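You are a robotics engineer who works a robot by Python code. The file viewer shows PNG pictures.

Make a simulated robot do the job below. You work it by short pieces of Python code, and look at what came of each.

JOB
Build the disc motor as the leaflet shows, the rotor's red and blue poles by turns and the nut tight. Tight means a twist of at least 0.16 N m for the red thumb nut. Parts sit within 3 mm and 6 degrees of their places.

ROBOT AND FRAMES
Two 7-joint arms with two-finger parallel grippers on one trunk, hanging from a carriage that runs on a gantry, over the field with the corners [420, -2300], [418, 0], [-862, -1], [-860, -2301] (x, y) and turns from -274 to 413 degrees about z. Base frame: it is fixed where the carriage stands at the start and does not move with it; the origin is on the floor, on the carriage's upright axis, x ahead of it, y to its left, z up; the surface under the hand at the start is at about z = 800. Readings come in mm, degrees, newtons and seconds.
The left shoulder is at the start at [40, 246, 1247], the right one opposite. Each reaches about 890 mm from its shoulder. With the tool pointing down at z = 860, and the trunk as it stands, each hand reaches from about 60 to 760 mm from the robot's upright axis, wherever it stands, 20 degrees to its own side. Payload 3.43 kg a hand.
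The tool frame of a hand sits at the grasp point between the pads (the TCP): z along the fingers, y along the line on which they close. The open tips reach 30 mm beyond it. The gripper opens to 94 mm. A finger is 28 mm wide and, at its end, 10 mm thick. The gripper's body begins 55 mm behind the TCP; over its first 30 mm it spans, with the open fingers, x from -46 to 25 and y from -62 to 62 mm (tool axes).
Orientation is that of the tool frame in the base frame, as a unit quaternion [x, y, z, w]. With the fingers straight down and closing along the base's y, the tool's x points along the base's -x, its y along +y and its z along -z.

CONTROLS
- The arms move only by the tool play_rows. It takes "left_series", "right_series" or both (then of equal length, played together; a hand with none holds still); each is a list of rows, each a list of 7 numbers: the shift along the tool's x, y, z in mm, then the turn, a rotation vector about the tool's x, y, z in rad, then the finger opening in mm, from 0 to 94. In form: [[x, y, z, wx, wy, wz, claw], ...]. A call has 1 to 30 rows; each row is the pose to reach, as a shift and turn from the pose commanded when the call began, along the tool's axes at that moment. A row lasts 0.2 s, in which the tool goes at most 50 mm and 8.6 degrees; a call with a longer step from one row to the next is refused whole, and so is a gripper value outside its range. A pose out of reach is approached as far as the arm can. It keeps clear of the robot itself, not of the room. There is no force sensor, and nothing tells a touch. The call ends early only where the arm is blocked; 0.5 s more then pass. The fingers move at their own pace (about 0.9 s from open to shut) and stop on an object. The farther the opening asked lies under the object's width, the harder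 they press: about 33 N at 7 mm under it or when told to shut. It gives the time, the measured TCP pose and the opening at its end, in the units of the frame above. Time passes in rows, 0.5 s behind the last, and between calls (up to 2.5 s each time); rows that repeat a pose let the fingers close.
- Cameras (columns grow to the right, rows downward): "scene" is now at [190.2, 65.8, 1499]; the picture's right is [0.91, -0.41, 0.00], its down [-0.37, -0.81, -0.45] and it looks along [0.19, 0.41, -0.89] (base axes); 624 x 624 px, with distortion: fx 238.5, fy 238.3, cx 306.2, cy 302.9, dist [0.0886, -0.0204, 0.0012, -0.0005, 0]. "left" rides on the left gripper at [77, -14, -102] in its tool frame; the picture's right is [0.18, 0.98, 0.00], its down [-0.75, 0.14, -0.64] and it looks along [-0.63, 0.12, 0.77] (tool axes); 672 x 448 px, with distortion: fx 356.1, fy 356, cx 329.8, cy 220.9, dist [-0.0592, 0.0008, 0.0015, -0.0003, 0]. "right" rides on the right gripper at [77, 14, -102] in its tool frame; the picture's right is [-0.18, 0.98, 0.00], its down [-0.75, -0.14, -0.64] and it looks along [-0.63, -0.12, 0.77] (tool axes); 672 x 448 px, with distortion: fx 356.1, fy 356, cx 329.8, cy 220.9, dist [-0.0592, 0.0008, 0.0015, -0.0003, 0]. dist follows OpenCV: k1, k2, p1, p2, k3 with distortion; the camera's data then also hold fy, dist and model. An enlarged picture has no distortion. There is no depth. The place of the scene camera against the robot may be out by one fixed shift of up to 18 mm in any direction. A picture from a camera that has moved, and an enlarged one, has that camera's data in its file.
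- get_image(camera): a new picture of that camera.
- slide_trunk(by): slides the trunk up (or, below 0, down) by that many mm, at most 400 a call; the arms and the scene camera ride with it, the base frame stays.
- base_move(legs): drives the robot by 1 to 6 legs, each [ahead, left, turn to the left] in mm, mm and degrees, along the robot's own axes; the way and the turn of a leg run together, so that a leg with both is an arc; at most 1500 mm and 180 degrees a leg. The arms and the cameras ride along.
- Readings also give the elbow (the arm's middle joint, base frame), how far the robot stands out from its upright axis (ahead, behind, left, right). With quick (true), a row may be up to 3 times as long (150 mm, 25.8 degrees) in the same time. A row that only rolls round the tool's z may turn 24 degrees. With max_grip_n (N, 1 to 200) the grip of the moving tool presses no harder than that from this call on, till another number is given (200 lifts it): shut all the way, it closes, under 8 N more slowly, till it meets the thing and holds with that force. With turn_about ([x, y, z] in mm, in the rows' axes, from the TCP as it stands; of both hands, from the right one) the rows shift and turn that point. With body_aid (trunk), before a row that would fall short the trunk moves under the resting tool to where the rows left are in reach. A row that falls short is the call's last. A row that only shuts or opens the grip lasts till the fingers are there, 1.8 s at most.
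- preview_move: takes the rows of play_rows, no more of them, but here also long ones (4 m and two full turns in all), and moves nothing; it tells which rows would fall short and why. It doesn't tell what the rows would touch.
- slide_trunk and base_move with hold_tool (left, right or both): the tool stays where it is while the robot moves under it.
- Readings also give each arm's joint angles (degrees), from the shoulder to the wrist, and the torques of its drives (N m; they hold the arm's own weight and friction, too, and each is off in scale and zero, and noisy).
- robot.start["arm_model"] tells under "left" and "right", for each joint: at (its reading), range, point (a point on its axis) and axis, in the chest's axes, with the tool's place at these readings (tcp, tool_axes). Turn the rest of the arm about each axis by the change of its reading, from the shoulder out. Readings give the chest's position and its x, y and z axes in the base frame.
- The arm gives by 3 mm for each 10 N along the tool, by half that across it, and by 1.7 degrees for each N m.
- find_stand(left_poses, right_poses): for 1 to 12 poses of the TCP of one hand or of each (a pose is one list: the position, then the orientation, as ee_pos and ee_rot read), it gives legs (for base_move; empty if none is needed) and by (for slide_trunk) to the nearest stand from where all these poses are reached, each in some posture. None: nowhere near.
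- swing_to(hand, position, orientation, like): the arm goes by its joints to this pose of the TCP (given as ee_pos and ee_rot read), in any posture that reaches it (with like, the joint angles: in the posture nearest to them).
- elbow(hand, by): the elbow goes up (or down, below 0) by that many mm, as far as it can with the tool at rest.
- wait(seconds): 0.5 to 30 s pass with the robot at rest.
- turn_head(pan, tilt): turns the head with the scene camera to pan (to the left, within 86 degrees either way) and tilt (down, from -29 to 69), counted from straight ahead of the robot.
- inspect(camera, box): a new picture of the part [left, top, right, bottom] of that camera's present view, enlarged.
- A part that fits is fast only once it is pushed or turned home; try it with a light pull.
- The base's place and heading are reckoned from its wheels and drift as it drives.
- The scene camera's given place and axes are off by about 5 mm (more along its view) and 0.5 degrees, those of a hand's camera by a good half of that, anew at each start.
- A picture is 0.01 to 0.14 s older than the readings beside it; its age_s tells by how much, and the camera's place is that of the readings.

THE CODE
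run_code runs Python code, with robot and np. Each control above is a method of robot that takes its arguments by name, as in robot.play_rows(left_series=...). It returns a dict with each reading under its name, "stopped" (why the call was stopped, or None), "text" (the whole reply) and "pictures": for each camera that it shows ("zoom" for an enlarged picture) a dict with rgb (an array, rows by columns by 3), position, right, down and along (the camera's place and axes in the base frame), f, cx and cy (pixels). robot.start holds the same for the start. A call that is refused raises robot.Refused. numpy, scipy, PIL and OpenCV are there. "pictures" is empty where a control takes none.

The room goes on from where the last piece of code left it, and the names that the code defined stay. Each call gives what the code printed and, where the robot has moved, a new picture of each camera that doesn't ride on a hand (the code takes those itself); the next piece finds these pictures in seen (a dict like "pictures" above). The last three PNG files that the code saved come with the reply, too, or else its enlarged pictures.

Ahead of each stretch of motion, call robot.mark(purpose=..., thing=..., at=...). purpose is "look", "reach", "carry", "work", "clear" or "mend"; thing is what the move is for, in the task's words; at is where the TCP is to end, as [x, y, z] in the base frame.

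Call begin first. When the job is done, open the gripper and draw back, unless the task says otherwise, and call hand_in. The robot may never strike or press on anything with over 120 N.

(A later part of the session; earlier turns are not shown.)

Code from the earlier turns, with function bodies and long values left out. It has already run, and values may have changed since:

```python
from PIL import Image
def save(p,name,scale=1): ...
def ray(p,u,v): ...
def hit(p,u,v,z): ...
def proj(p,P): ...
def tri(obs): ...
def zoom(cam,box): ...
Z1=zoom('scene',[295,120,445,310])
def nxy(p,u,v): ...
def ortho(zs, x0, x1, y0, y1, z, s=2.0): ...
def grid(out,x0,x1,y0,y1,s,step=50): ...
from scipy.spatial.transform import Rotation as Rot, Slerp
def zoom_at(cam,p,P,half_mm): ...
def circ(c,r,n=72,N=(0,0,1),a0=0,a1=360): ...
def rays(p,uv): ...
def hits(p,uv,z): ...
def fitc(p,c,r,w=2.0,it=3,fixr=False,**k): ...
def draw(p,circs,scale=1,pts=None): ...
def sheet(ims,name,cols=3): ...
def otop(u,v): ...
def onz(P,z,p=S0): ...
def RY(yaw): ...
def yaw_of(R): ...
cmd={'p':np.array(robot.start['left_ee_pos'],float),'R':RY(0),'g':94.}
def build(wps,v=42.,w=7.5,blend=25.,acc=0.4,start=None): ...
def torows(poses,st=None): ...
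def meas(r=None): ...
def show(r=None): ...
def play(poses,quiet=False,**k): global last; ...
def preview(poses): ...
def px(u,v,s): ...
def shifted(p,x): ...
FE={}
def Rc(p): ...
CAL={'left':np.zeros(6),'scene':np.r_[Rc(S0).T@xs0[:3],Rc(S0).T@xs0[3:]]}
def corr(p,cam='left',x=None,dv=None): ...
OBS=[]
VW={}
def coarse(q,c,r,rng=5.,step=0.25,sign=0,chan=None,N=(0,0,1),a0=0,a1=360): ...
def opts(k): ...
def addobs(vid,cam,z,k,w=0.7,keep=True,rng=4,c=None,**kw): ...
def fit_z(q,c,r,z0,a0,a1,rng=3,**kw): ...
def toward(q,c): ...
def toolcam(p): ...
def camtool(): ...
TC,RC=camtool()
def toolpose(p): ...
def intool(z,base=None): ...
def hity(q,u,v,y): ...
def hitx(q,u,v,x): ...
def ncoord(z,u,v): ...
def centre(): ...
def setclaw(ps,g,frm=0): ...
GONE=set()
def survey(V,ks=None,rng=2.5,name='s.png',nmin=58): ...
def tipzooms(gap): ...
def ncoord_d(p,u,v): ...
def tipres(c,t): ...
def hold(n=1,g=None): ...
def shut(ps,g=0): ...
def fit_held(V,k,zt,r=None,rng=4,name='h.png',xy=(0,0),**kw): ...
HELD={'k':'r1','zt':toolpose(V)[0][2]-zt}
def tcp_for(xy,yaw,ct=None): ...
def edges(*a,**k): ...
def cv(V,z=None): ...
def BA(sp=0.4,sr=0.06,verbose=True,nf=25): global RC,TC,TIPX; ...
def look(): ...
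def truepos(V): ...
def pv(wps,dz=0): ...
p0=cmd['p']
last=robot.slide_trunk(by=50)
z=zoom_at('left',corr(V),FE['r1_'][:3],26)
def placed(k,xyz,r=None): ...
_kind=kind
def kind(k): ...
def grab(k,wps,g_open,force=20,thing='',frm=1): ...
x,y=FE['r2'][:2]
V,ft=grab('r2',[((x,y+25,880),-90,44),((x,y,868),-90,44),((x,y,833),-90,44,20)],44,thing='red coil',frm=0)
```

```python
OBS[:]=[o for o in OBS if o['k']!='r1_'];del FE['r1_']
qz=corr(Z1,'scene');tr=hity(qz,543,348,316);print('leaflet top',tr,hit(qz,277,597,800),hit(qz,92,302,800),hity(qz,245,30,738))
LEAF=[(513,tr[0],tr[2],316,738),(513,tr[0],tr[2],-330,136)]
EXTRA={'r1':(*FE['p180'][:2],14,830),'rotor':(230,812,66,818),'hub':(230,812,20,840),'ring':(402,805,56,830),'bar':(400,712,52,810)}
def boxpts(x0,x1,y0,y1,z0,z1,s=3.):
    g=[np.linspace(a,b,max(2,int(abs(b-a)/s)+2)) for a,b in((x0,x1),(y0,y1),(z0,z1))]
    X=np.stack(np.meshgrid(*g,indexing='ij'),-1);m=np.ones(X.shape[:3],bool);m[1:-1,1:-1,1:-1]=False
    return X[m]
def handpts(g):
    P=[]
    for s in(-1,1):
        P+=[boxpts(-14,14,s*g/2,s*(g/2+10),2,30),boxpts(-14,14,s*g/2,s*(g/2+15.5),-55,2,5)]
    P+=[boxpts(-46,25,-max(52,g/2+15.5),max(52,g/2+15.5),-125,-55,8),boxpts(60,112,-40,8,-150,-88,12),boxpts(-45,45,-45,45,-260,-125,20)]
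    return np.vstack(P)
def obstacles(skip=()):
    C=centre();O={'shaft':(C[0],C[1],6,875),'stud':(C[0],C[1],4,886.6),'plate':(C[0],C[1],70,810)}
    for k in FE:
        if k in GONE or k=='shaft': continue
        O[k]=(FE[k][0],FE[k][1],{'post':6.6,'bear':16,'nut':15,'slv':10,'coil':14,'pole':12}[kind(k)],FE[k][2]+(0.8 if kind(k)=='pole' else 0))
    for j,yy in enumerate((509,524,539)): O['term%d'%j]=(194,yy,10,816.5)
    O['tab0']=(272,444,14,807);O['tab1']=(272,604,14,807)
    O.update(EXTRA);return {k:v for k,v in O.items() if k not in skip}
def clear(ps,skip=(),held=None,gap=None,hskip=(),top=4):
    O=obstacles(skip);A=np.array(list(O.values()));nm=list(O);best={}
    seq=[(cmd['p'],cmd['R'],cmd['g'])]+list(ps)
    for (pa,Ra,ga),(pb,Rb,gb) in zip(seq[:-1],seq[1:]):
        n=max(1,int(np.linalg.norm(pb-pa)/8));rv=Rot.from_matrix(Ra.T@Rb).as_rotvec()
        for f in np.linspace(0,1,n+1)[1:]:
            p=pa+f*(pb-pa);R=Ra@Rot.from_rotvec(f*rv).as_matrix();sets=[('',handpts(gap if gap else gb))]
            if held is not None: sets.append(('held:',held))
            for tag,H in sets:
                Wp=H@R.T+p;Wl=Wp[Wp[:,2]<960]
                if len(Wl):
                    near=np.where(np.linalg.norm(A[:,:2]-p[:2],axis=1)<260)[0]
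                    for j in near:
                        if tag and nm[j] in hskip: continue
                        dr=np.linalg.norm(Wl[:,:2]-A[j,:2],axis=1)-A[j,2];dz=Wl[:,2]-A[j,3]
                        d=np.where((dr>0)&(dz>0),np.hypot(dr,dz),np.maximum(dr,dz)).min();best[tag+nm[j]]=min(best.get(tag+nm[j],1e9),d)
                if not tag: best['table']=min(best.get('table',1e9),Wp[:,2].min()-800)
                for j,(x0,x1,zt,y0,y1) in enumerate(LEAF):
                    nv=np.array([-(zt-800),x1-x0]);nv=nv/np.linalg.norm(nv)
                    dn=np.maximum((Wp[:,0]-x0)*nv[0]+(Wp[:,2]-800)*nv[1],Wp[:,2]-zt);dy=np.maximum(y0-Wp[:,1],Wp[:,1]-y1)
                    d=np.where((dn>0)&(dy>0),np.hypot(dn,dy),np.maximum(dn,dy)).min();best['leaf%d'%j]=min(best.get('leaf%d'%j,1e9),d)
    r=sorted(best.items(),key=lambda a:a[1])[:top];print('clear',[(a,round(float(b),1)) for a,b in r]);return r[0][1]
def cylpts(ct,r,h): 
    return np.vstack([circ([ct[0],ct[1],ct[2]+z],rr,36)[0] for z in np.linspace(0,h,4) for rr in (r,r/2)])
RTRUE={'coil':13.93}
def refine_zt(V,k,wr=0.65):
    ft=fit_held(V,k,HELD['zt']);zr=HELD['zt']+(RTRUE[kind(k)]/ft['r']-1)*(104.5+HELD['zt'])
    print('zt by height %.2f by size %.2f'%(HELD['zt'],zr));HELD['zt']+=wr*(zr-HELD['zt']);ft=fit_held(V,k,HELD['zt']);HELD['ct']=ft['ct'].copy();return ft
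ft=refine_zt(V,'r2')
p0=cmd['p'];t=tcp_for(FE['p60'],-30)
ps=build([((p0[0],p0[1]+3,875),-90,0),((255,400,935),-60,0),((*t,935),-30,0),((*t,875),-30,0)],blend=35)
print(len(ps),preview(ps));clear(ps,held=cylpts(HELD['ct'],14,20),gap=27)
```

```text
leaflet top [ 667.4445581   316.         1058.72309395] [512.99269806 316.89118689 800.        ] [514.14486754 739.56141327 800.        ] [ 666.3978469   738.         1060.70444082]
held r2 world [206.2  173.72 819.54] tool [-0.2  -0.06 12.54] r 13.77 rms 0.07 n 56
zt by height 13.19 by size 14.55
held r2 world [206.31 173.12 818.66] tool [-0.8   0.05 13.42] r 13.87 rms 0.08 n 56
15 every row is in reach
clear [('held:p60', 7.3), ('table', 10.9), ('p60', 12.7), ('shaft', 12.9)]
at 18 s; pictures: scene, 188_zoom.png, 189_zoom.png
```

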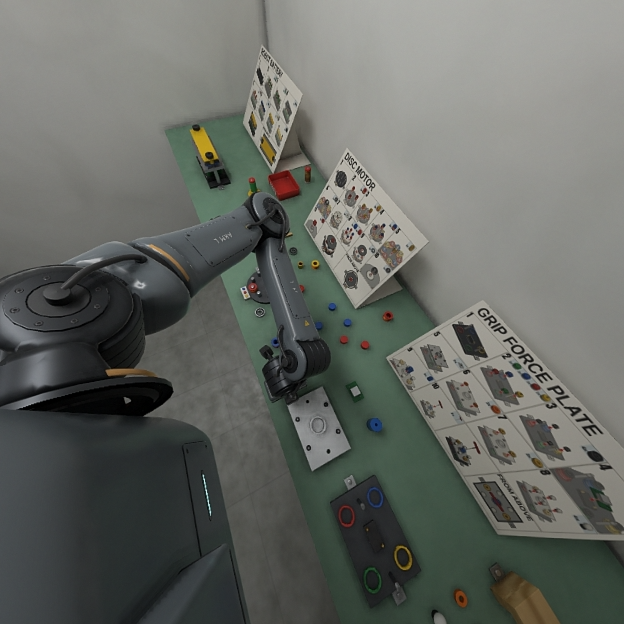

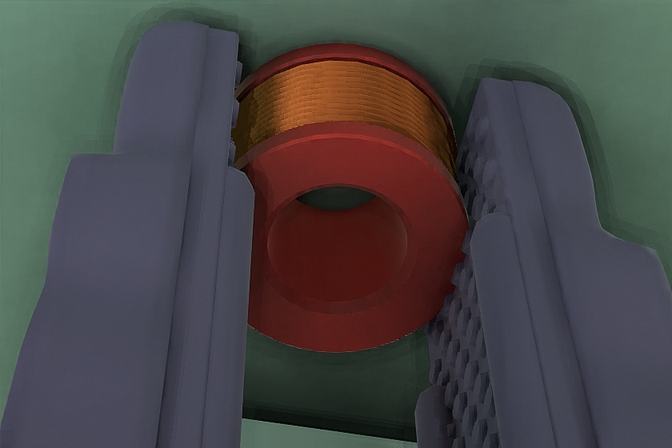

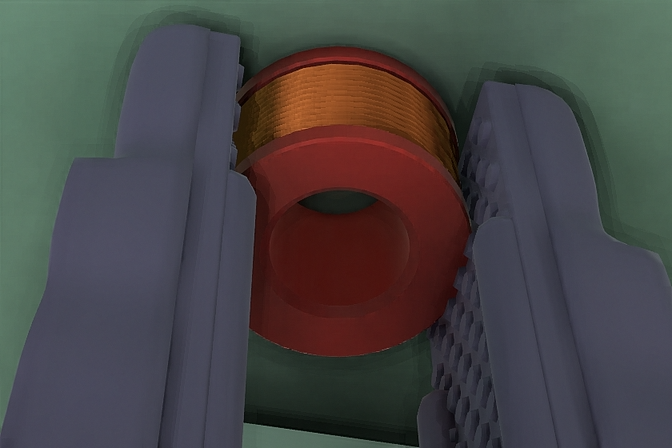

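```python
def fit_held(V,k,zt,r=None,rng=4,xy=(0,0),quiet=False,**kw):
    P,R=toolpose(V);dv=VW[V['vid']]['dv'];M=Rot.from_rotvec(dv[3:]).as_matrix();R=M@R;P=V['position']+dv[:3]-R@TC
    q=corr(V,dv=dv);c=P+R@np.array([xy[0],xy[1],zt]);r=r or FE[k][3]
    z=zoom_at('left',q,c-[0,0,4],r*1.7);qz=corr(z,dv=dv);o=opts(k);o.update(kw)
    c=coarse(qz,c,r,rng=rng,**o);ft=fitc(qz,c,r,w=0.6,**o)
    ct=R.T@(ft['c']-P)
    if not quiet: print('held',k,'world',ft['c'].round(2),'tool',ct.round(2),'r %.2f rms %.2f n %d'%(ft['r'],ft['rms'],ft['n']))
    ft['ct']=ct;ft['q']=qz;ft['P']=P;ft['R']=R;return ft
HELD['zt']=13.6
robot.mark(purpose='carry',thing='red coil',at=[*t,843])
play(ps)
def align(target,h=19.6,r=14,tr=5.45):
    V=look();survey(V,name=None);BA();ft=fit_held(V,HELD['k'],HELD['zt'])
    bot=ft['c']+ft['R'][:,2]*h;off=bot-np.array(target[:3] if not isinstance(target,str) else FE[target][:3])
    print('offset bottom-target',off.round(2),' true-cmd',(ft['P']-cmd['p']).round(2))
    Image.fromarray(draw(ft['q'],[(bot,r),(bot-off,tr)],1.5,ft['uv'])).save('h.png');save(V,'a.png',1.5)
    return off,ft,V
off,ft,V=align('p60')
```

```text
t 20.9 pos [295.8 566.  874.1] err [ 0.4 -0.4 -0.9] rerr [0.14 0.08 0.09] gap 25.3 stop None
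   q [72.2, 92.9, -102.1, 101.7, -60.7, -5.0, 67.5] tq [7.27, 6.3, 7.7, 0.9, -0.02, 0.0, -0.01] chest 1292.7
y2 [-0.09 -0.49]; b3 [-0.13 -0.55]; bear2 [-0.18 -0.61]; bear1 [-0.59 -0.45]; p180 [-0.73 -0.81]; p220 [-0.23 -0.11]; p260 [-0.3   0.03]; p340 [ 0.01 -0.44]; shaft [ 0.12 -0.51]; 
cam in tool [  79.92  -18.38 -104.57] [ 0.2  -0.02 -0.31] tip [13.29 29.62  1.09] centre [272.22 524.53 834.16] shaft [272.26 524.56 886.24   2.96]
 view 6 [0.06 0.79 0.13] [-0.014  0.01   0.092]
 view 8 [ 0.06  0.78 -1.12] [ 0.014 -0.057 -0.023]
 bad [(5, 'p220', 0.97), (8, 'p180', 1.61), (8, 'p220', 1.56), (8, 'p260', 1.24)]
held r2 world [296.92 565.38 861.06] tool [-1.01  0.12 13.6 ] r 13.92 rms 0.07 n 59
offset bottom-target [ 0.67 -0.55  7.32]  true-cmd [ 0.65 -0.6  -0.34]
at 21 s; pictures: scene, h.png, a.png
```

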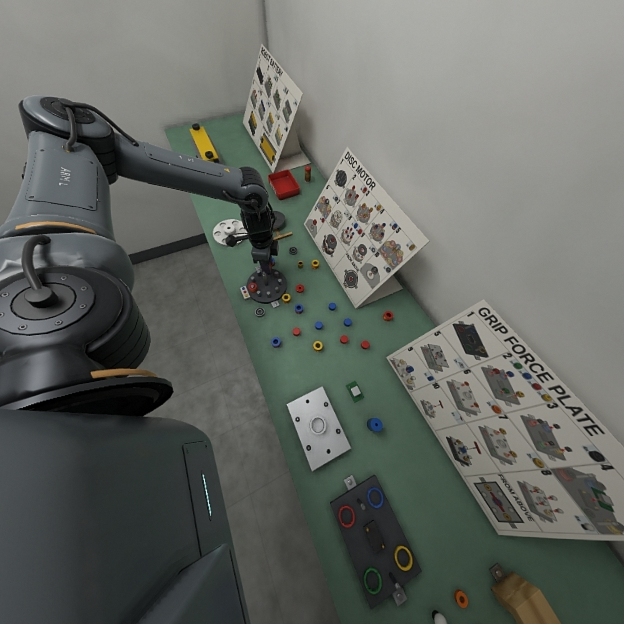

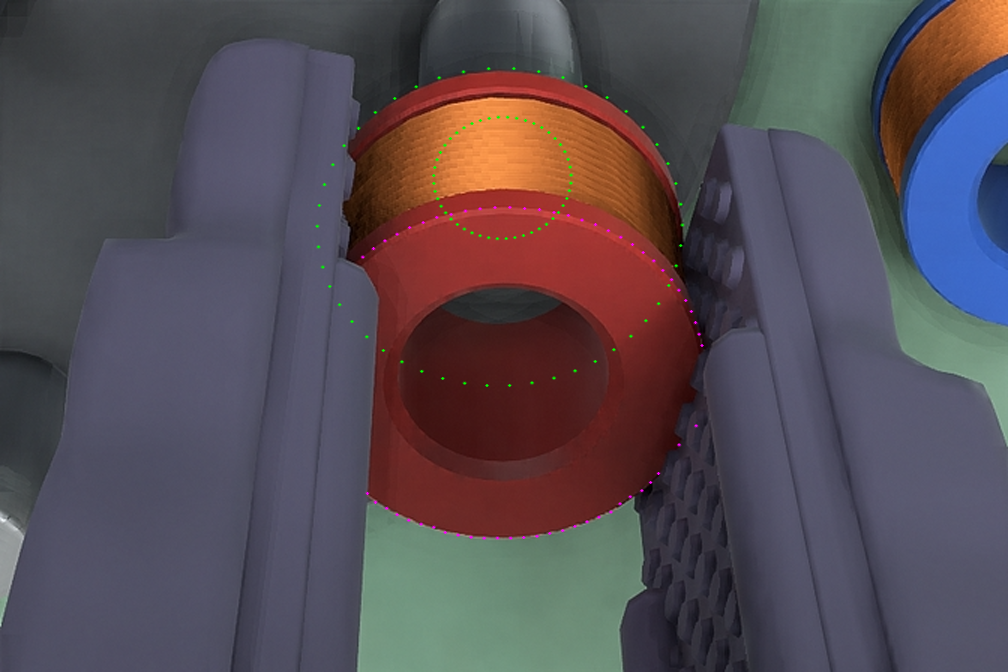

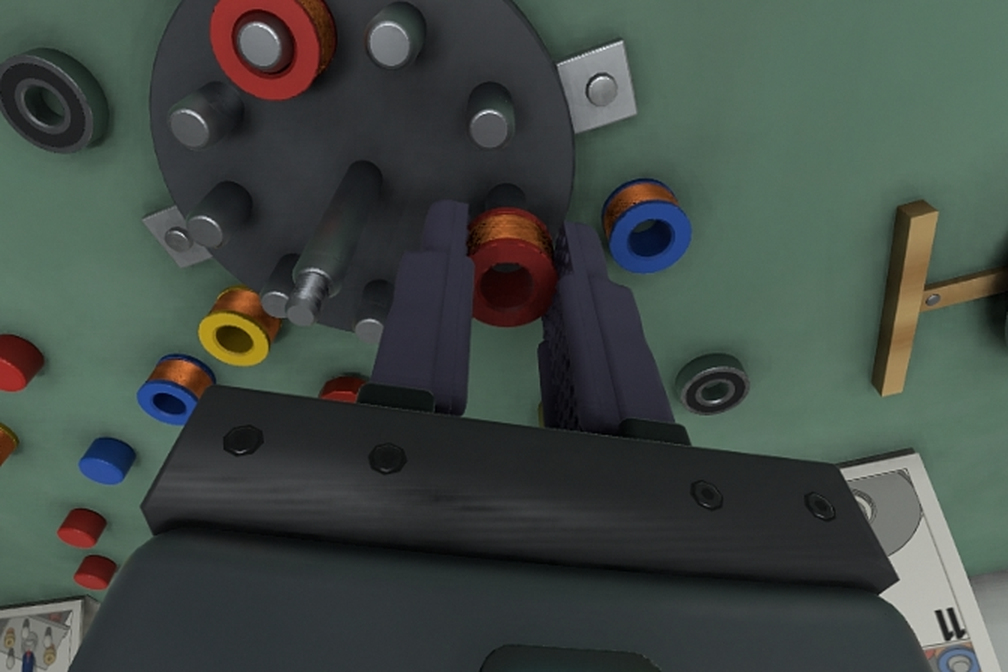

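```python
ims=[]
for k in ['p100','p140','p180','p220','p260','p340','p20','shaft']:
    z=zoom_at('left',cv(V),FE[k][:3],12);q=cv(V,z)
    ims.append(draw(q,[(FE[k][:3],FE[k][3])],1)[:,112:560])
sheet(ims,'a.png',4)
```

```text
at 21 s; pictures: a.png
```

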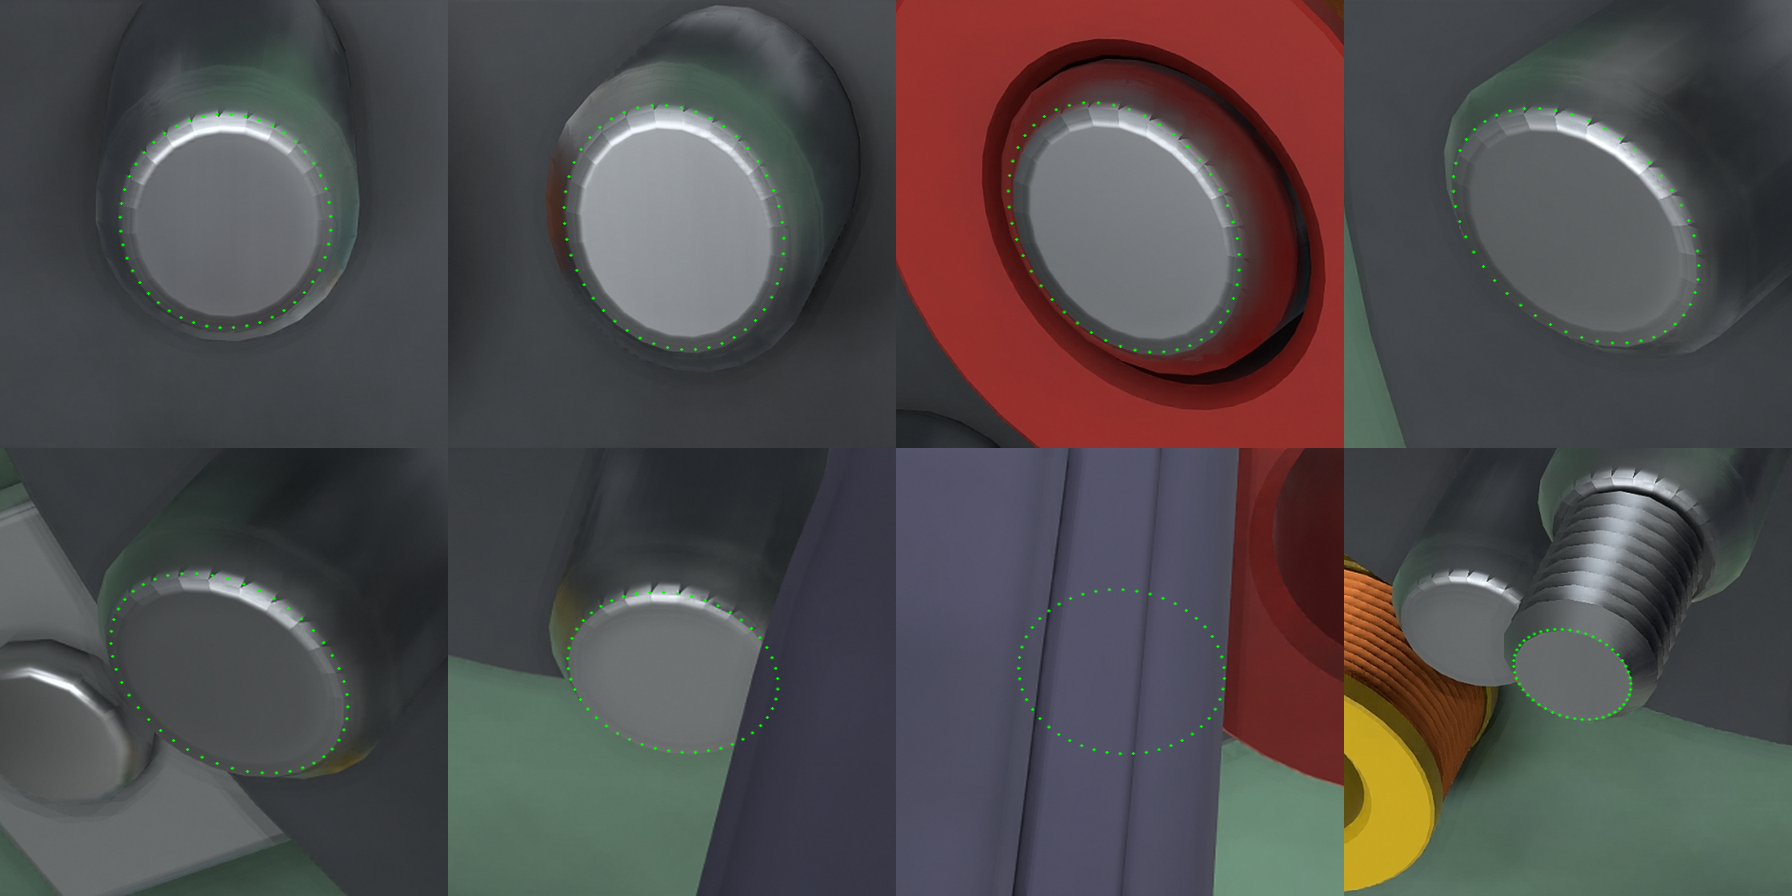

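```python
PLATE=-24.5  # plate top relative to post tops
def insert(off,drop,v=9,first=3.):
    p0=cmd['p'].copy();t=p0[:2]-off[:2];R=cmd['R'];g=cmd['g']
    play(build([((*t,p0[2]-first),R,g,8),((*t,p0[2]-drop),R,g,v)],blend=1.5,acc=0.2))
def check(target,h=19.6,r=14):
    V=look();survey(V,name=None);BA(verbose=False);ft=fit_held(V,HELD['k'],HELD['zt'])
    T=FE[target][:3] if isinstance(target,str) else np.array(target)
    print('top-target',(ft['c']-T).round(2),'shift in hand',(ft['ct']-HELD['ct']).round(2),'true-cmd',(ft['P']-cmd['p']).round(2))
    Image.fromarray(draw(ft['q'],[(ft['c']+ft['R'][:,2]*h,r)],1.5,ft['uv'])).save('h.png')
    return ft,V
OBS[:]=[o for o in OBS if not((o['v']==8 and o['k'] in('p180','p220','p260')) or (o['v']==5 and o['k']=='p220'))]
HELD['ct']=ft['ct'].copy()
insert(off,off[2]-PLATE-0.2)
ft,V=check('p60')
```

```text
t 22.2 pos [295.1 566.7 845.1] err [ 0.4 -0.2  1.7] rerr [0.   0.   0.09] gap 25.3 stop None
   q [69.0, 90.2, -104.3, 98.8, -55.1, -5.0, 67.1] tq [6.9, 6.45, 7.02, 0.0, 0.08, -0.3, 0.02] chest 1292.7
b3 [ 0.09 -0.91]; p180 [ 0.3 -0.8]; p220 [ 0.22 -1.05]; p60 [ 0.22 -0.83]; p100 [ 0.39 -0.85]; 
held r2 world [295.88 566.21 831.13] tool [-1.02  0.11 13.6 ] r 13.94 rms 0.07 n 59
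top-target [-0.36  0.18 -3.31] shift in hand [-0.01 -0.01  0.  ] true-cmd [ 0.24 -0.31  1.35]
at 22 s; pictures: scene, h.png
```

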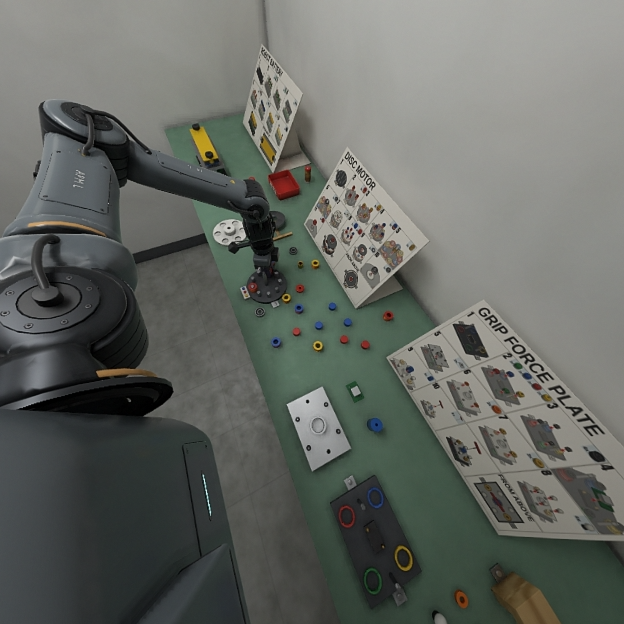

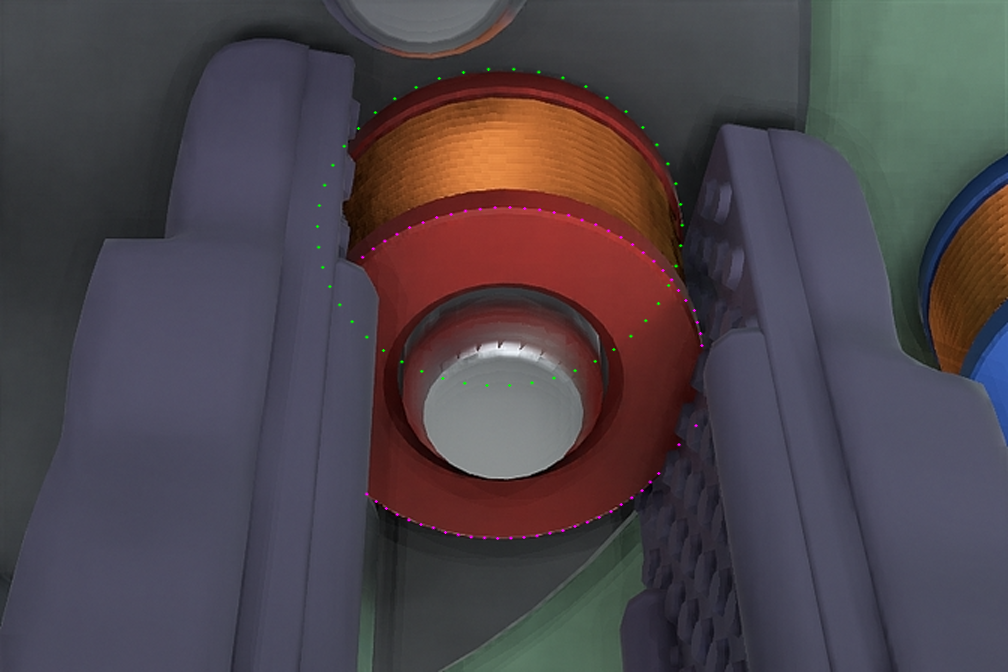

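```python
EXTRA['r2']=(*FE['p60'][:2],14,830)
p0=cmd['p'];x,y=FE['r3'][:2];print(x,y)
wps=[((p0[0],p0[1],888),-30,34),((350,540,905),-25,34),((470,255,905),0,34),((x,y-2,885),0,42),((x,y-1,833.5),0,42,20)]
ps=build(wps,blend=30);ps=[(p,R,34 if i<5 else 42) for i,(p,R,g) in enumerate(ps)]
print(len(ps),preview(ps));clear(ps,top=6)
```

```text
591.4929288251911 246.16641002592146
18 every row is in reach
clear [('r2', 3.0), ('table', 3.5), ('r3', 5.8), ('shaft', 9.4), ('p100', 9.5), ('b3', 10.0)]
at 22 s; pictures: scene
```

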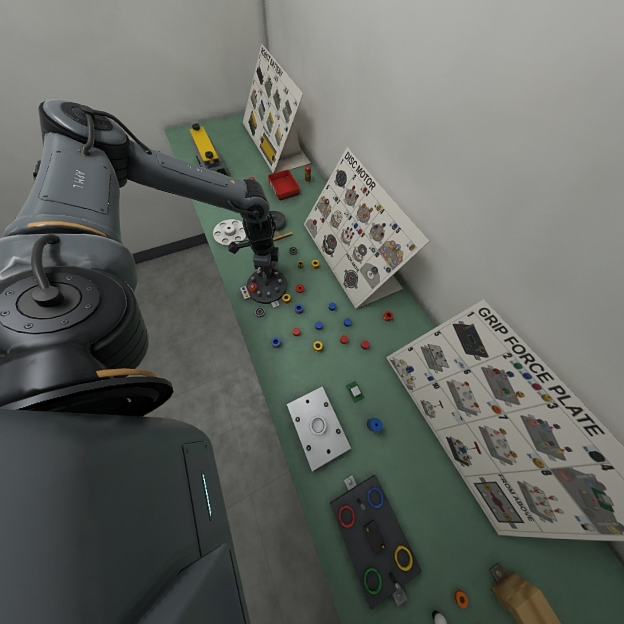

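```python
def release(g,up,thing):
    p0=cmd['p'].copy();robot.mark(purpose='clear',thing=thing,at=[p0[0],p0[1],p0[2]+up])
    play(hold(1,g)+setclaw(build([(p0+[0,0,up],cmd['R'],g,30)]),g))
    V=look();return V
def top_of(V,k,c,r=None,rt=13.94,**kw):
    """height and place of a placed part's top rim, from its apparent size"""
    z=zoom_at('left',cv(V),c,(r or FE[k][3])*1.8);q=cv(V,z);o=opts(k);o.update(kw);r=r or FE[k][3]
    cc=coarse(q,np.array(c,float),r,rng=3,**o);ft=fitc(q,cc,r,w=0.7,**o)
    X=q['position']+(ft['c']-q['position'])*rt/ft['r'];print(k,'at plane',ft['c'].round(2),'by size',X.round(2),'n',ft['n']);return X,q
V=release(34,42,'red coil');survey(V,name=None);BA(verbose=False)
top_of(V,'r2',[*FE['p60'][:2],829.6]);top_of(V,'r1',[*FE['p180'][:2],829.6]);print(FE['p60'],FE['p180'])
save(V,'a.png',1.5)
wps=[((350,540,905),-25,34),((470,255,905),0,34),((x,y-2,895),0,42),((x,y-1,868),0,42,25)]
ps=setclaw(build(wps,blend=30),42,3);print(len(ps),preview(ps));assert clear(ps)>5
robot.mark(purpose='reach',thing='red coil',at=[x,y,833.5]);play(ps)
V=look();survey(V,name=None);BA(verbose=False);print(FE['r3']);save(V,'b.png',1.5)
```

```text
t 24.2 pos [294.7 566.  886. ] err [-0.  -0.9  0.6] rerr [ 0.03  0.11 -0.02] gap 34.3 stop None
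   q [71.6, 94.1, -99.6, 102.9, -62.5, -4.8, 67.6] tq [7.47, 5.61, 8.1, 0.78, -0.02, -0.04, -0.02] chest 1292.7
y2 [-0.19 -1.3 ]; b3 [ 0.03 -1.31]; bear2 [-0.25 -1.21]; bear1 [-0.26 -1.67]; p180 [-0.28 -1.51]; p220 [-0.22 -0.6 ]; p260 [-0.34 -0.6 ]; p300 [-0.13 -1.12]; p340 [ 0.1  -1.32]; p60 [ 0.01 -1.13]; p100 [-0.01 -1.  ]; shaft [ 0.04 -1.03]; 
r2 at plane [296.75 565.88 829.6 ] by size [296.02 566.11 831.07] n 90
r1 at plane [225.04 523.95 829.6 ] by size [224.96 524.54 831.03] n 72
[296.31643519 565.94389456 834.41342448   5.48591072] [224.40503584 524.49987345 834.56623141   5.51884909]
15 every row is in reach
clear [('stud', 12.0), ('shaft', 14.7), ('leaf0', 16.8), ('r3', 19.8)]
t 27.7 pos [592.4 245.5 869.2] err [0.9 0.3 1.2] rerr [-0.23 -0.    0.  ] gap 42.4 stop None
   q [80.5, 25.7, -104.7, 58.9, -69.4, 2.2, 124.7] tq [23.44, 0.87, 6.14, 0.38, -0.09, 0.11, -0.05] chest 1296.7
r3 [0.78 0.12]; 
[592.15606256 246.29311819 819.08658902  13.92223949]
at 28 s; pictures: scene, a.png, b.png
```

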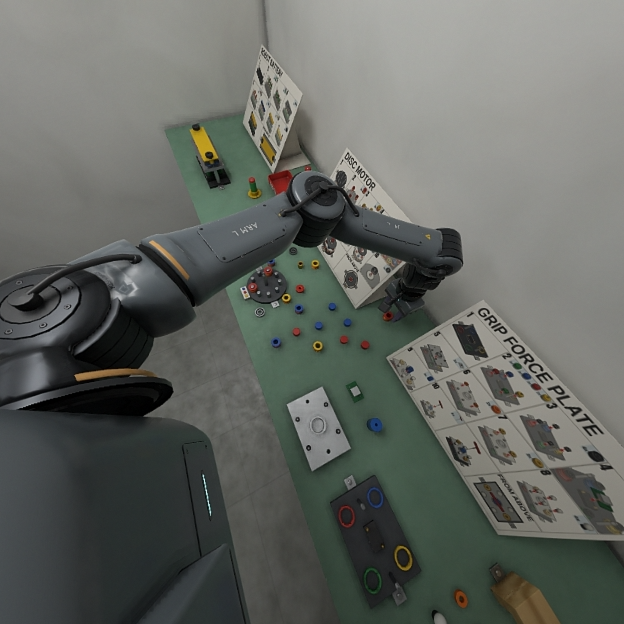

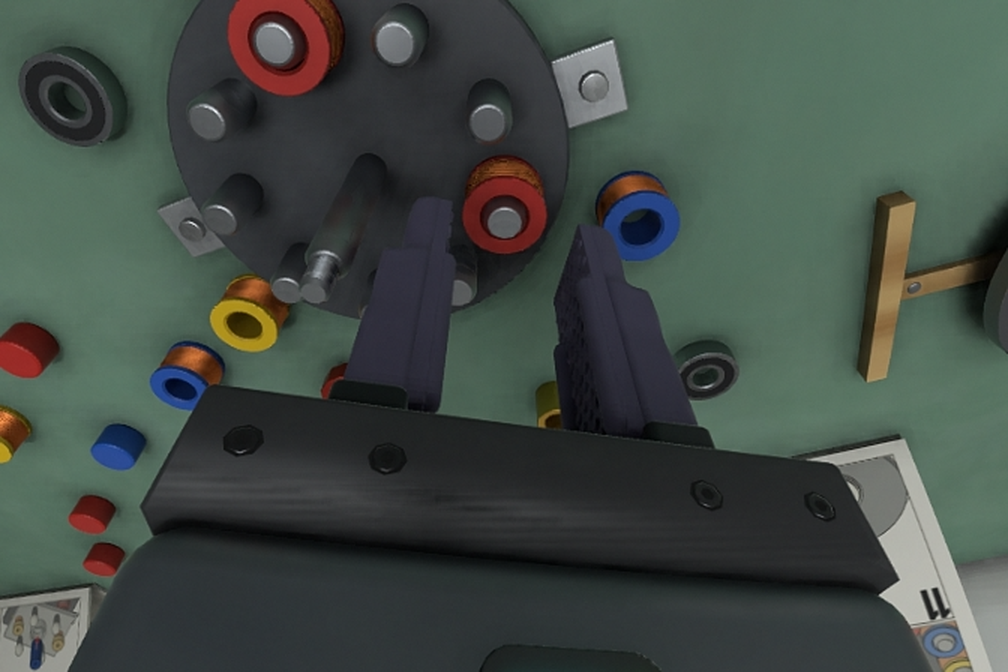

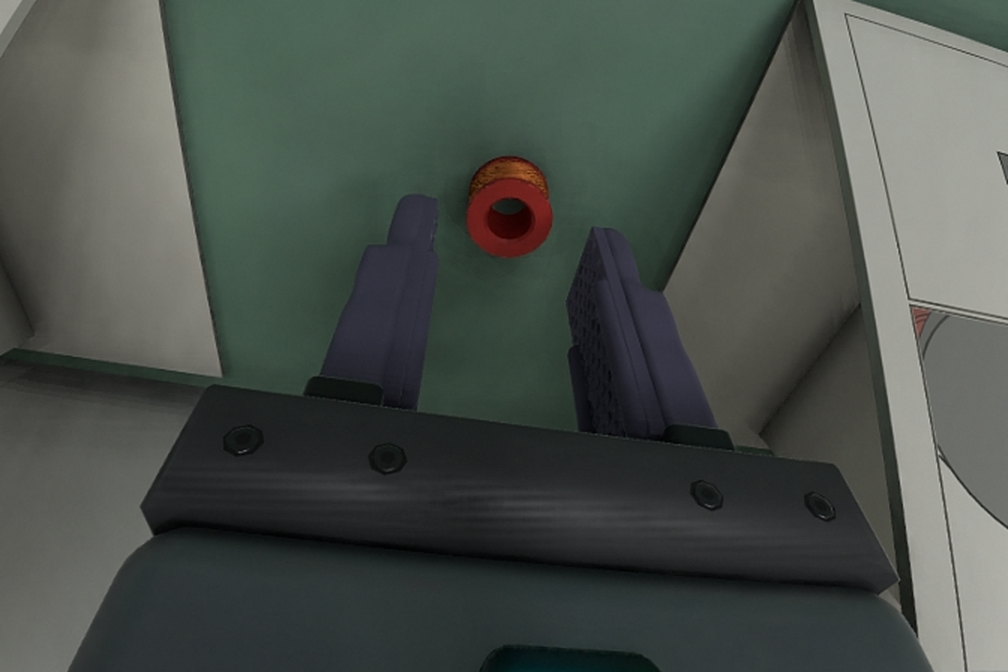

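```python
PLATE=-23.0
EXTRA['r1']=(*FE['p180'][:2],14,831);EXTRA['r2']=(*FE['p60'][:2],14,831)
def clean():
    # drop rim fits that disagree with the joint solution
    keep=[]
    for o in OBS:
        W=VW[o['v']];c=CAL[W['cam']];P=W['pos']+W['R']@c[:3]+W['dv'][:3];R=Rot.from_rotvec(W['dv'][3:]).as_matrix()@W['R']@Rot.from_rotvec(c[3:]).as_matrix()
        d=o['d']@R.T;f=FE[o['k']];Q=P[:2]+d[:,:2]*((f[2]-P[2])/d[:,2])[:,None];e=np.sqrt(np.mean((np.linalg.norm(Q-f[:2],axis=1)-f[3])**2))
        if e<(0.45 if kind(o['k']) in('pole','nut') or W['cam']=='scene' else 0.22): keep.append(o)
    OBS[:]=keep
clean()
def grab(k,ps,force=20,thing=None):
    msg=preview(ps);assert 'every row is in reach' in msg,msg
    if thing: robot.mark(purpose='reach',thing=thing,at=[float(a) for a in ps[-1][0]])
    play(shut(ps),max_grip_n=force)
    V=look();GONE.add(k);survey(V,name=None);BA(verbose=False);clean()
    HELD.clear();HELD.update(k=k,zt=truepos(V)[2]-FE[k][2],V=V)
    if kind(k) in RTRUE: ft=refine_zt(V,k)
    else: ft=fit_held(V,k,HELD['zt']);HELD['ct']=ft['ct'].copy()
    return V,ft
x,y=FE['r3'][:2]
V,ft=grab('r3',setclaw(build([((x-0.8,y,832.5),0,42,20)]),42))
p0=cmd['p'];t=tcp_for(FE['p300'],30)
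ps=build([((p0[0],p0[1],880),0,0),((470,260,890),0,0),((t[0]+5,t[1]-10,890),30,0),((*t,875),30,0)],blend=30)
print(len(ps),preview(ps));assert clear(ps,held=cylpts(HELD['ct'],14,20),gap=27)>4
robot.mark(purpose='carry',thing='red coil',at=[*t,844.5]);play(ps)
off,ft,V=align('p300')
```

```text
t 29.6 pos [591.6 246.  832. ] err [ 0.2 -0.3 -0.5] rerr [-0.11  0.11 -0.11] gap 25.7 stop None
   q [76.8, 23.4, -105.5, 53.5, -66.2, 2.3, 122.2] tq [23.34, 1.41, 6.21, 0.42, -0.01, -0.13, -0.01] chest 1296.6

held r3 world [591.92 246.34 819.05] tool [-8.900e-01  1.000e-02  1.293e+01] r 13.87 rms 0.08 n 56
zt by height 12.94 by size 13.42
held r3 world [592.14 246.38 818.74] tool [-1.1   0.04 13.25] r 13.90 rms 0.07 n 57
14 every row is in reach
clear [('held:p300', 7.4), ('table', 10.2), ('p300', 12.7), ('leaf0', 12.9)]
t 32.7 pos [297.3 482.9 874.4] err [ 1.9  0.3 -0.6] rerr [-0.03  0.11  0.02] gap 25.6 stop None
   q [74.1, 90.0, -104.1, 114.1, -62.2, -11.8, 141.2] tq [8.15, 5.62, 7.27, 2.18, -0.01, -0.08, 0.09] chest 1292.9
y2 [-0.03  0.21]; b2 [-0.27  0.67]; nut [-0.52  0.01]; p180 [0.63 0.  ]; p60 [ 0.36 -0.53]; p140 [ 0.64 -0.21]; shaft [ 0.31 -0.62]; 
cam in tool [  80.4   -18.46 -104.58] [ 0.17  0.01 -0.3 ] tip [13.74 29.62  1.11] centre [272.29 524.78 834.24] shaft [272.34 524.79 886.25   2.96]
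 view 11 [-0.24  0.47  0.63] [0.003 0.002 0.002]
 view 13 [0.1  0.2  0.48] [-0.018 -0.044  0.083]
 bad []
held r3 world [297.04 482.84 862.33] tool [-0.8   0.08 13.25] r 13.93 rms 0.08 n 52
offset bottom-target [ 0.77 -0.48  8.54]  true-cmd [ 1.01 -0.2   0.58]
at 33 s; pictures: scene, h.png, a.png
```

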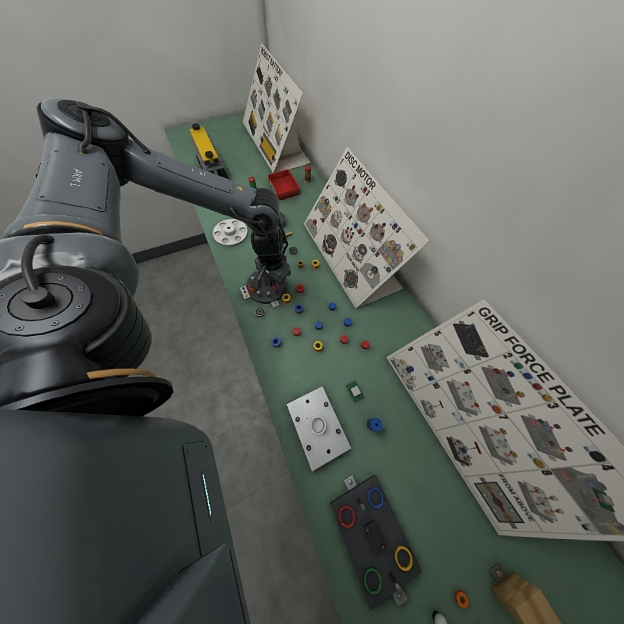

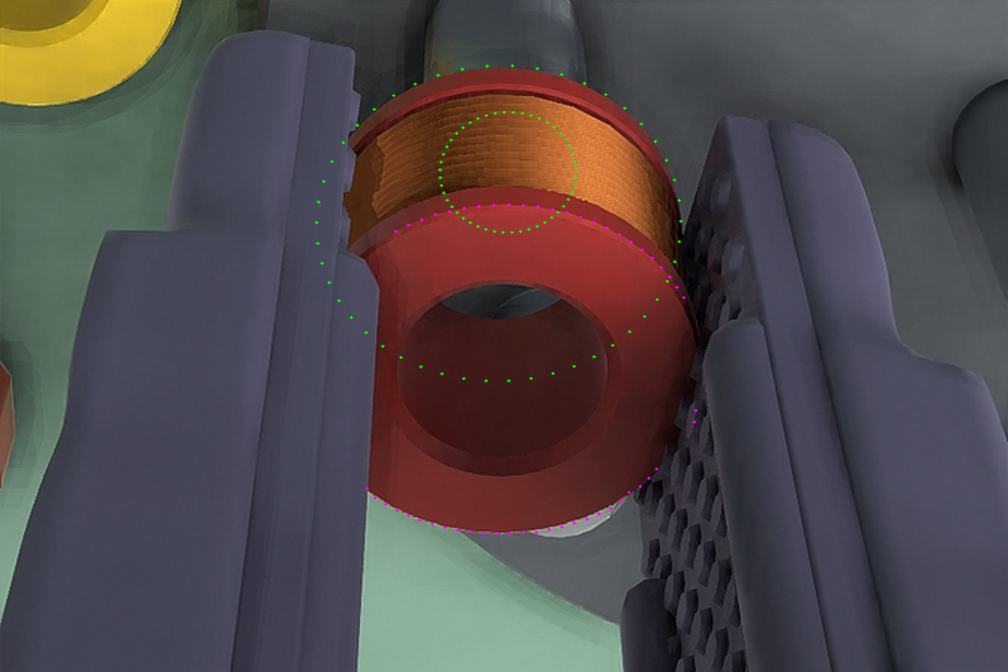

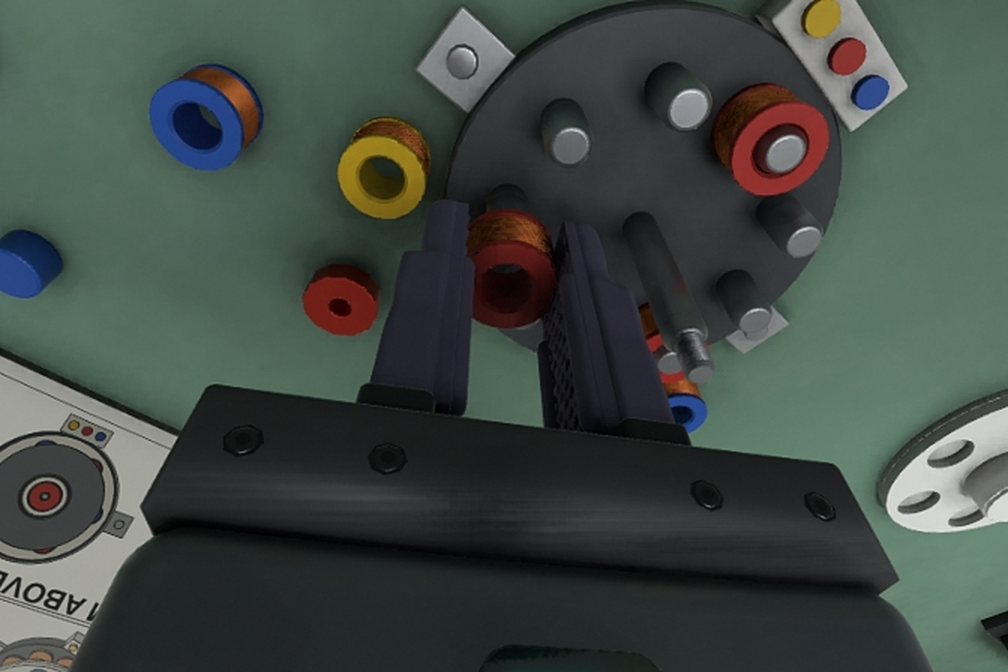

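```python
HELD['ct']=ft['ct'].copy()
insert(off,off[2]-PLATE+0.2)
ft,V=check('p300')
assert abs(ft['c'][2]-831)<1.5 and np.linalg.norm(ft['ct']-HELD['ct'])<0.8
EXTRA['r3']=(*FE['p300'][:2],14,831)
V=release(33,42,'red coil');survey(V,name=None);BA(verbose=False);clean();top_of(V,'r3',[*FE['p300'][:2],831]);save(V,'a.png',1.5)
def obstacles(skip=()):
    C=centre();O={'shaft':(C[0],C[1],6,875),'stud':(C[0],C[1],4,886.6),'plate':(C[0],C[1],70,811.5)}
    for k in FE:
        if k in GONE or k=='shaft': continue
        O[k]=(FE[k][0],FE[k][1],{'post':6.6,'bear':16,'nut':15,'slv':10,'coil':14,'pole':12}[kind(k)],FE[k][2]+(0.8 if kind(k)=='pole' else 0))
    for j,yy in enumerate((509,524,539)): O['term%d'%j]=(194,yy,6,817)
    for j,yy in enumerate(np.linspace(504,544,6)):
        for i,xx in enumerate((189,199)): O['blk%d%d'%(i,j)]=(xx,yy,6,814.5)
    for j,yy in enumerate((444,605)):
        O['screw%d'%j]=(272,yy,5,808)
        for a in(-7,7):
            for b in(-7,7): O['tab%d%d%d'%(j,a,b)]=(272+a,yy+b,7,804.5)
    O.update(EXTRA);return {k:v for k,v in O.items() if k not in skip}
def static_clear(p,yaw,g,skip=()):
    O=obstacles(skip);A=np.array(list(O.values()));nm=list(O);R=RY(yaw) if np.isscalar(yaw) else yaw
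    Wp=handpts(g)@R.T+p;Wl=Wp[Wp[:,2]<930];b=(1e9,'')
    for j in np.where(np.linalg.norm(A[:,:2]-p[:2],axis=1)<170)[0]:
        dr=np.linalg.norm(Wl[:,:2]-A[j,:2],axis=1)-A[j,2];dz=Wl[:,2]-A[j,3]
        d=np.where((dr>0)&(dz>0),np.hypot(dr,dz),np.maximum(dr,dz)).min();b=min(b,(d,nm[j]))
    x0,x1,zt,y0,y1=LEAF[0];nv=np.array([-(zt-800),x1-x0]);nv=nv/np.linalg.norm(nv)
    dn=(Wp[:,0]-x0)*nv[0]+(Wp[:,2]-800)*nv[1];dy=np.maximum(y0-Wp[:,1],Wp[:,1]-y1)
    b=min(b,(np.where((dn>0)&(dy>0),np.hypot(dn,dy),np.maximum(dn,dy)).min(),'leaf'))
    return round(float(b[0]),1),b[1]
for k in('y1','y2','y3','b1','b2','b3'):
    print(k,FE[k][:2].round(1),[(yw,*static_clear(np.array([*FE[k][:2],833.5]),yw,38,(k,))) for yw in range(-130,51,15)])
```

```text
t 34.1 pos [295.3 482.4 844.6] err [ 0.7 -0.6  1.3] rerr [0.   0.   0.02] gap 25.6 stop None
   q [70.6, 87.4, -106.2, 110.9, -56.4, -12.8, 139.7] tq [7.28, 6.57, 5.77, 1.42, -0.1, -0.03, -0.06] chest 1292.9
y2 [-0.17 -0.06]; b2 [-0.18  0.08]; nut [-0.31 -0.06]; p180 [-0.04 -0.24]; p220 [-0.06 -0.1 ]; p260 [-0.05 -0.02]; p300 [-0.17 -0.11]; p340 [-0.27 -0.22]; p100 [-0.19 -0.36]; p140 [-0.07 -0.32]; 
held r3 world [295.93 483.01 831.29] tool [-0.77  0.03 13.25] r 13.92 rms 0.08 n 57
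top-target [-0.31 -0.28 -2.89] shift in hand [ 0.04 -0.05  0.  ] true-cmd [ 0.67 -0.45  1.28]
t 36.0 pos [294.9 484.4 885.5] err [0.3 1.4 0.2] rerr [-0.11 -0.03  0.02] gap 33.3 stop None
   q [73.4, 91.1, -101.8, 115.2, -63.8, -11.4, 141.4] tq [7.66, 4.26, 7.62, 1.45, -0.07, -0.19, 0.05] chest 1292.9
y2 [0.04 0.14]; b2 [0.01 0.23]; nut [-0.01  0.12]; p180 [0.06 0.11]; p300 [0.01 0.12]; p340 [0.02 0.15]; p100 [-0.02  0.07]; p140 [0.07 0.09]; shaft [-0.03 -0.01]; 
r3 at plane [296.13 483.41 831.  ] by size [296.03 483.32 831.26] n 89
y1 [465.8 532.9] [(-130, 13.2, 'slv'), (-115, 14.7, 'leaf'), (-100, 14.1, 'slv'), (-85, 12.3, 'slv'), (-70, 14.8, 'leaf'), (-55, 15.1, 'leaf'), (-40, 17.1, 'leaf'), (-25, 20.9, 'leaf'), (-10, 26.2, 'leaf'), (5, 24.0, 'slv'), (20, 17.0, 'slv'), (35, 12.7, 'slv'), (50, 13.2, 'slv')]
y2 [313.7 445.1] [(-130, -8.0, 'plate'), (-115, -8.0, 'plate'), (-100, -7.1, 'plate'), (-85, -1.0, 'tab077'), (-70, -1.0, 'tab077'), (-55, -1.0, 'tab07-7'), (-40, -0.7, 'plate'), (-25, -7.2, 'plate'), (-10, -8.0, 'plate'), (5, -8.0, 'plate'), (20, -8.0, 'plate'), (35, -8.0, 'plate'), (50, -8.0, 'plate')]
y3 [337.2 250.2] [(-130, 36.8, 'pr3'), (-115, 38.4, 'pr3'), (-100, 39.8, 'pb3'), (-85, 32.8, 'pb3'), (-70, 27.4, 'pb3'), (-55, 25.4, 'pb3'), (-40, 27.2, 'pb3'), (-25, 28.1, 'pb3'), (-10, 25.8, 'pb3'), (5, 26.0, 'pb3'), (20, 29.9, 'pb3'), (35, 36.5, 'pb3'), (50, 36.8, 'pr3')]
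b1 [224.6 315.7] [(-130, 31.1, 'pr3'), (-115, 28.2, 'pr3'), (-100, 28.7, 'pr3'), (-85, 30.5, 'pr3'), (-70, 28.6, 'pr3'), (-55, 28.2, 'pr3'), (-40, 31.2, 'pr3'), (-25, 37.2, 'pr3'), (-10, 43.8, 'pr3'), (5, 49.2, 'pr3'), (20, 43.7, 'pr3'), (35, 37.0, 'pr3'), (50, 31.1, 'pr3')]
b2 [336.3 391.8] [(-130, 11.7, 'y2'), (-115, 14.4, 'y2'), (-100, 20.6, 'y2'), (-85, 27.1, 'y2'), (-70, 32.6, 'y2'), (-55, 29.2, 'y2'), (-40, 23.6, 'y2'), (-25, 16.6, 'y2'), (-10, 12.2, 'y2'), (5, 12.3, 'y2'), (20, 14.8, 'y2'), (35, 13.6, 'y2'), (50, 11.7, 'y2')]
b3 [322.  610.1] [(-130, 6.2, 'tab177'), (-115, 4.1, 'tab177'), (-100, 5.5, 'tab17-7'), (-85, 2.2, 'plate'), (-70, -2.1, 'plate'), (-55, -3.5, 'plate'), (-40, -1.7, 'plate'), (-25, -0.7, 'plate'), (-10, -3.3, 'plate'), (5, -2.9, 'plate'), (20, 0.6, 'plate'), (35, 6.6, 'plate'), (50, 6.2, 'tab177')]
at 36 s; pictures: scene, h.png, a.png
```

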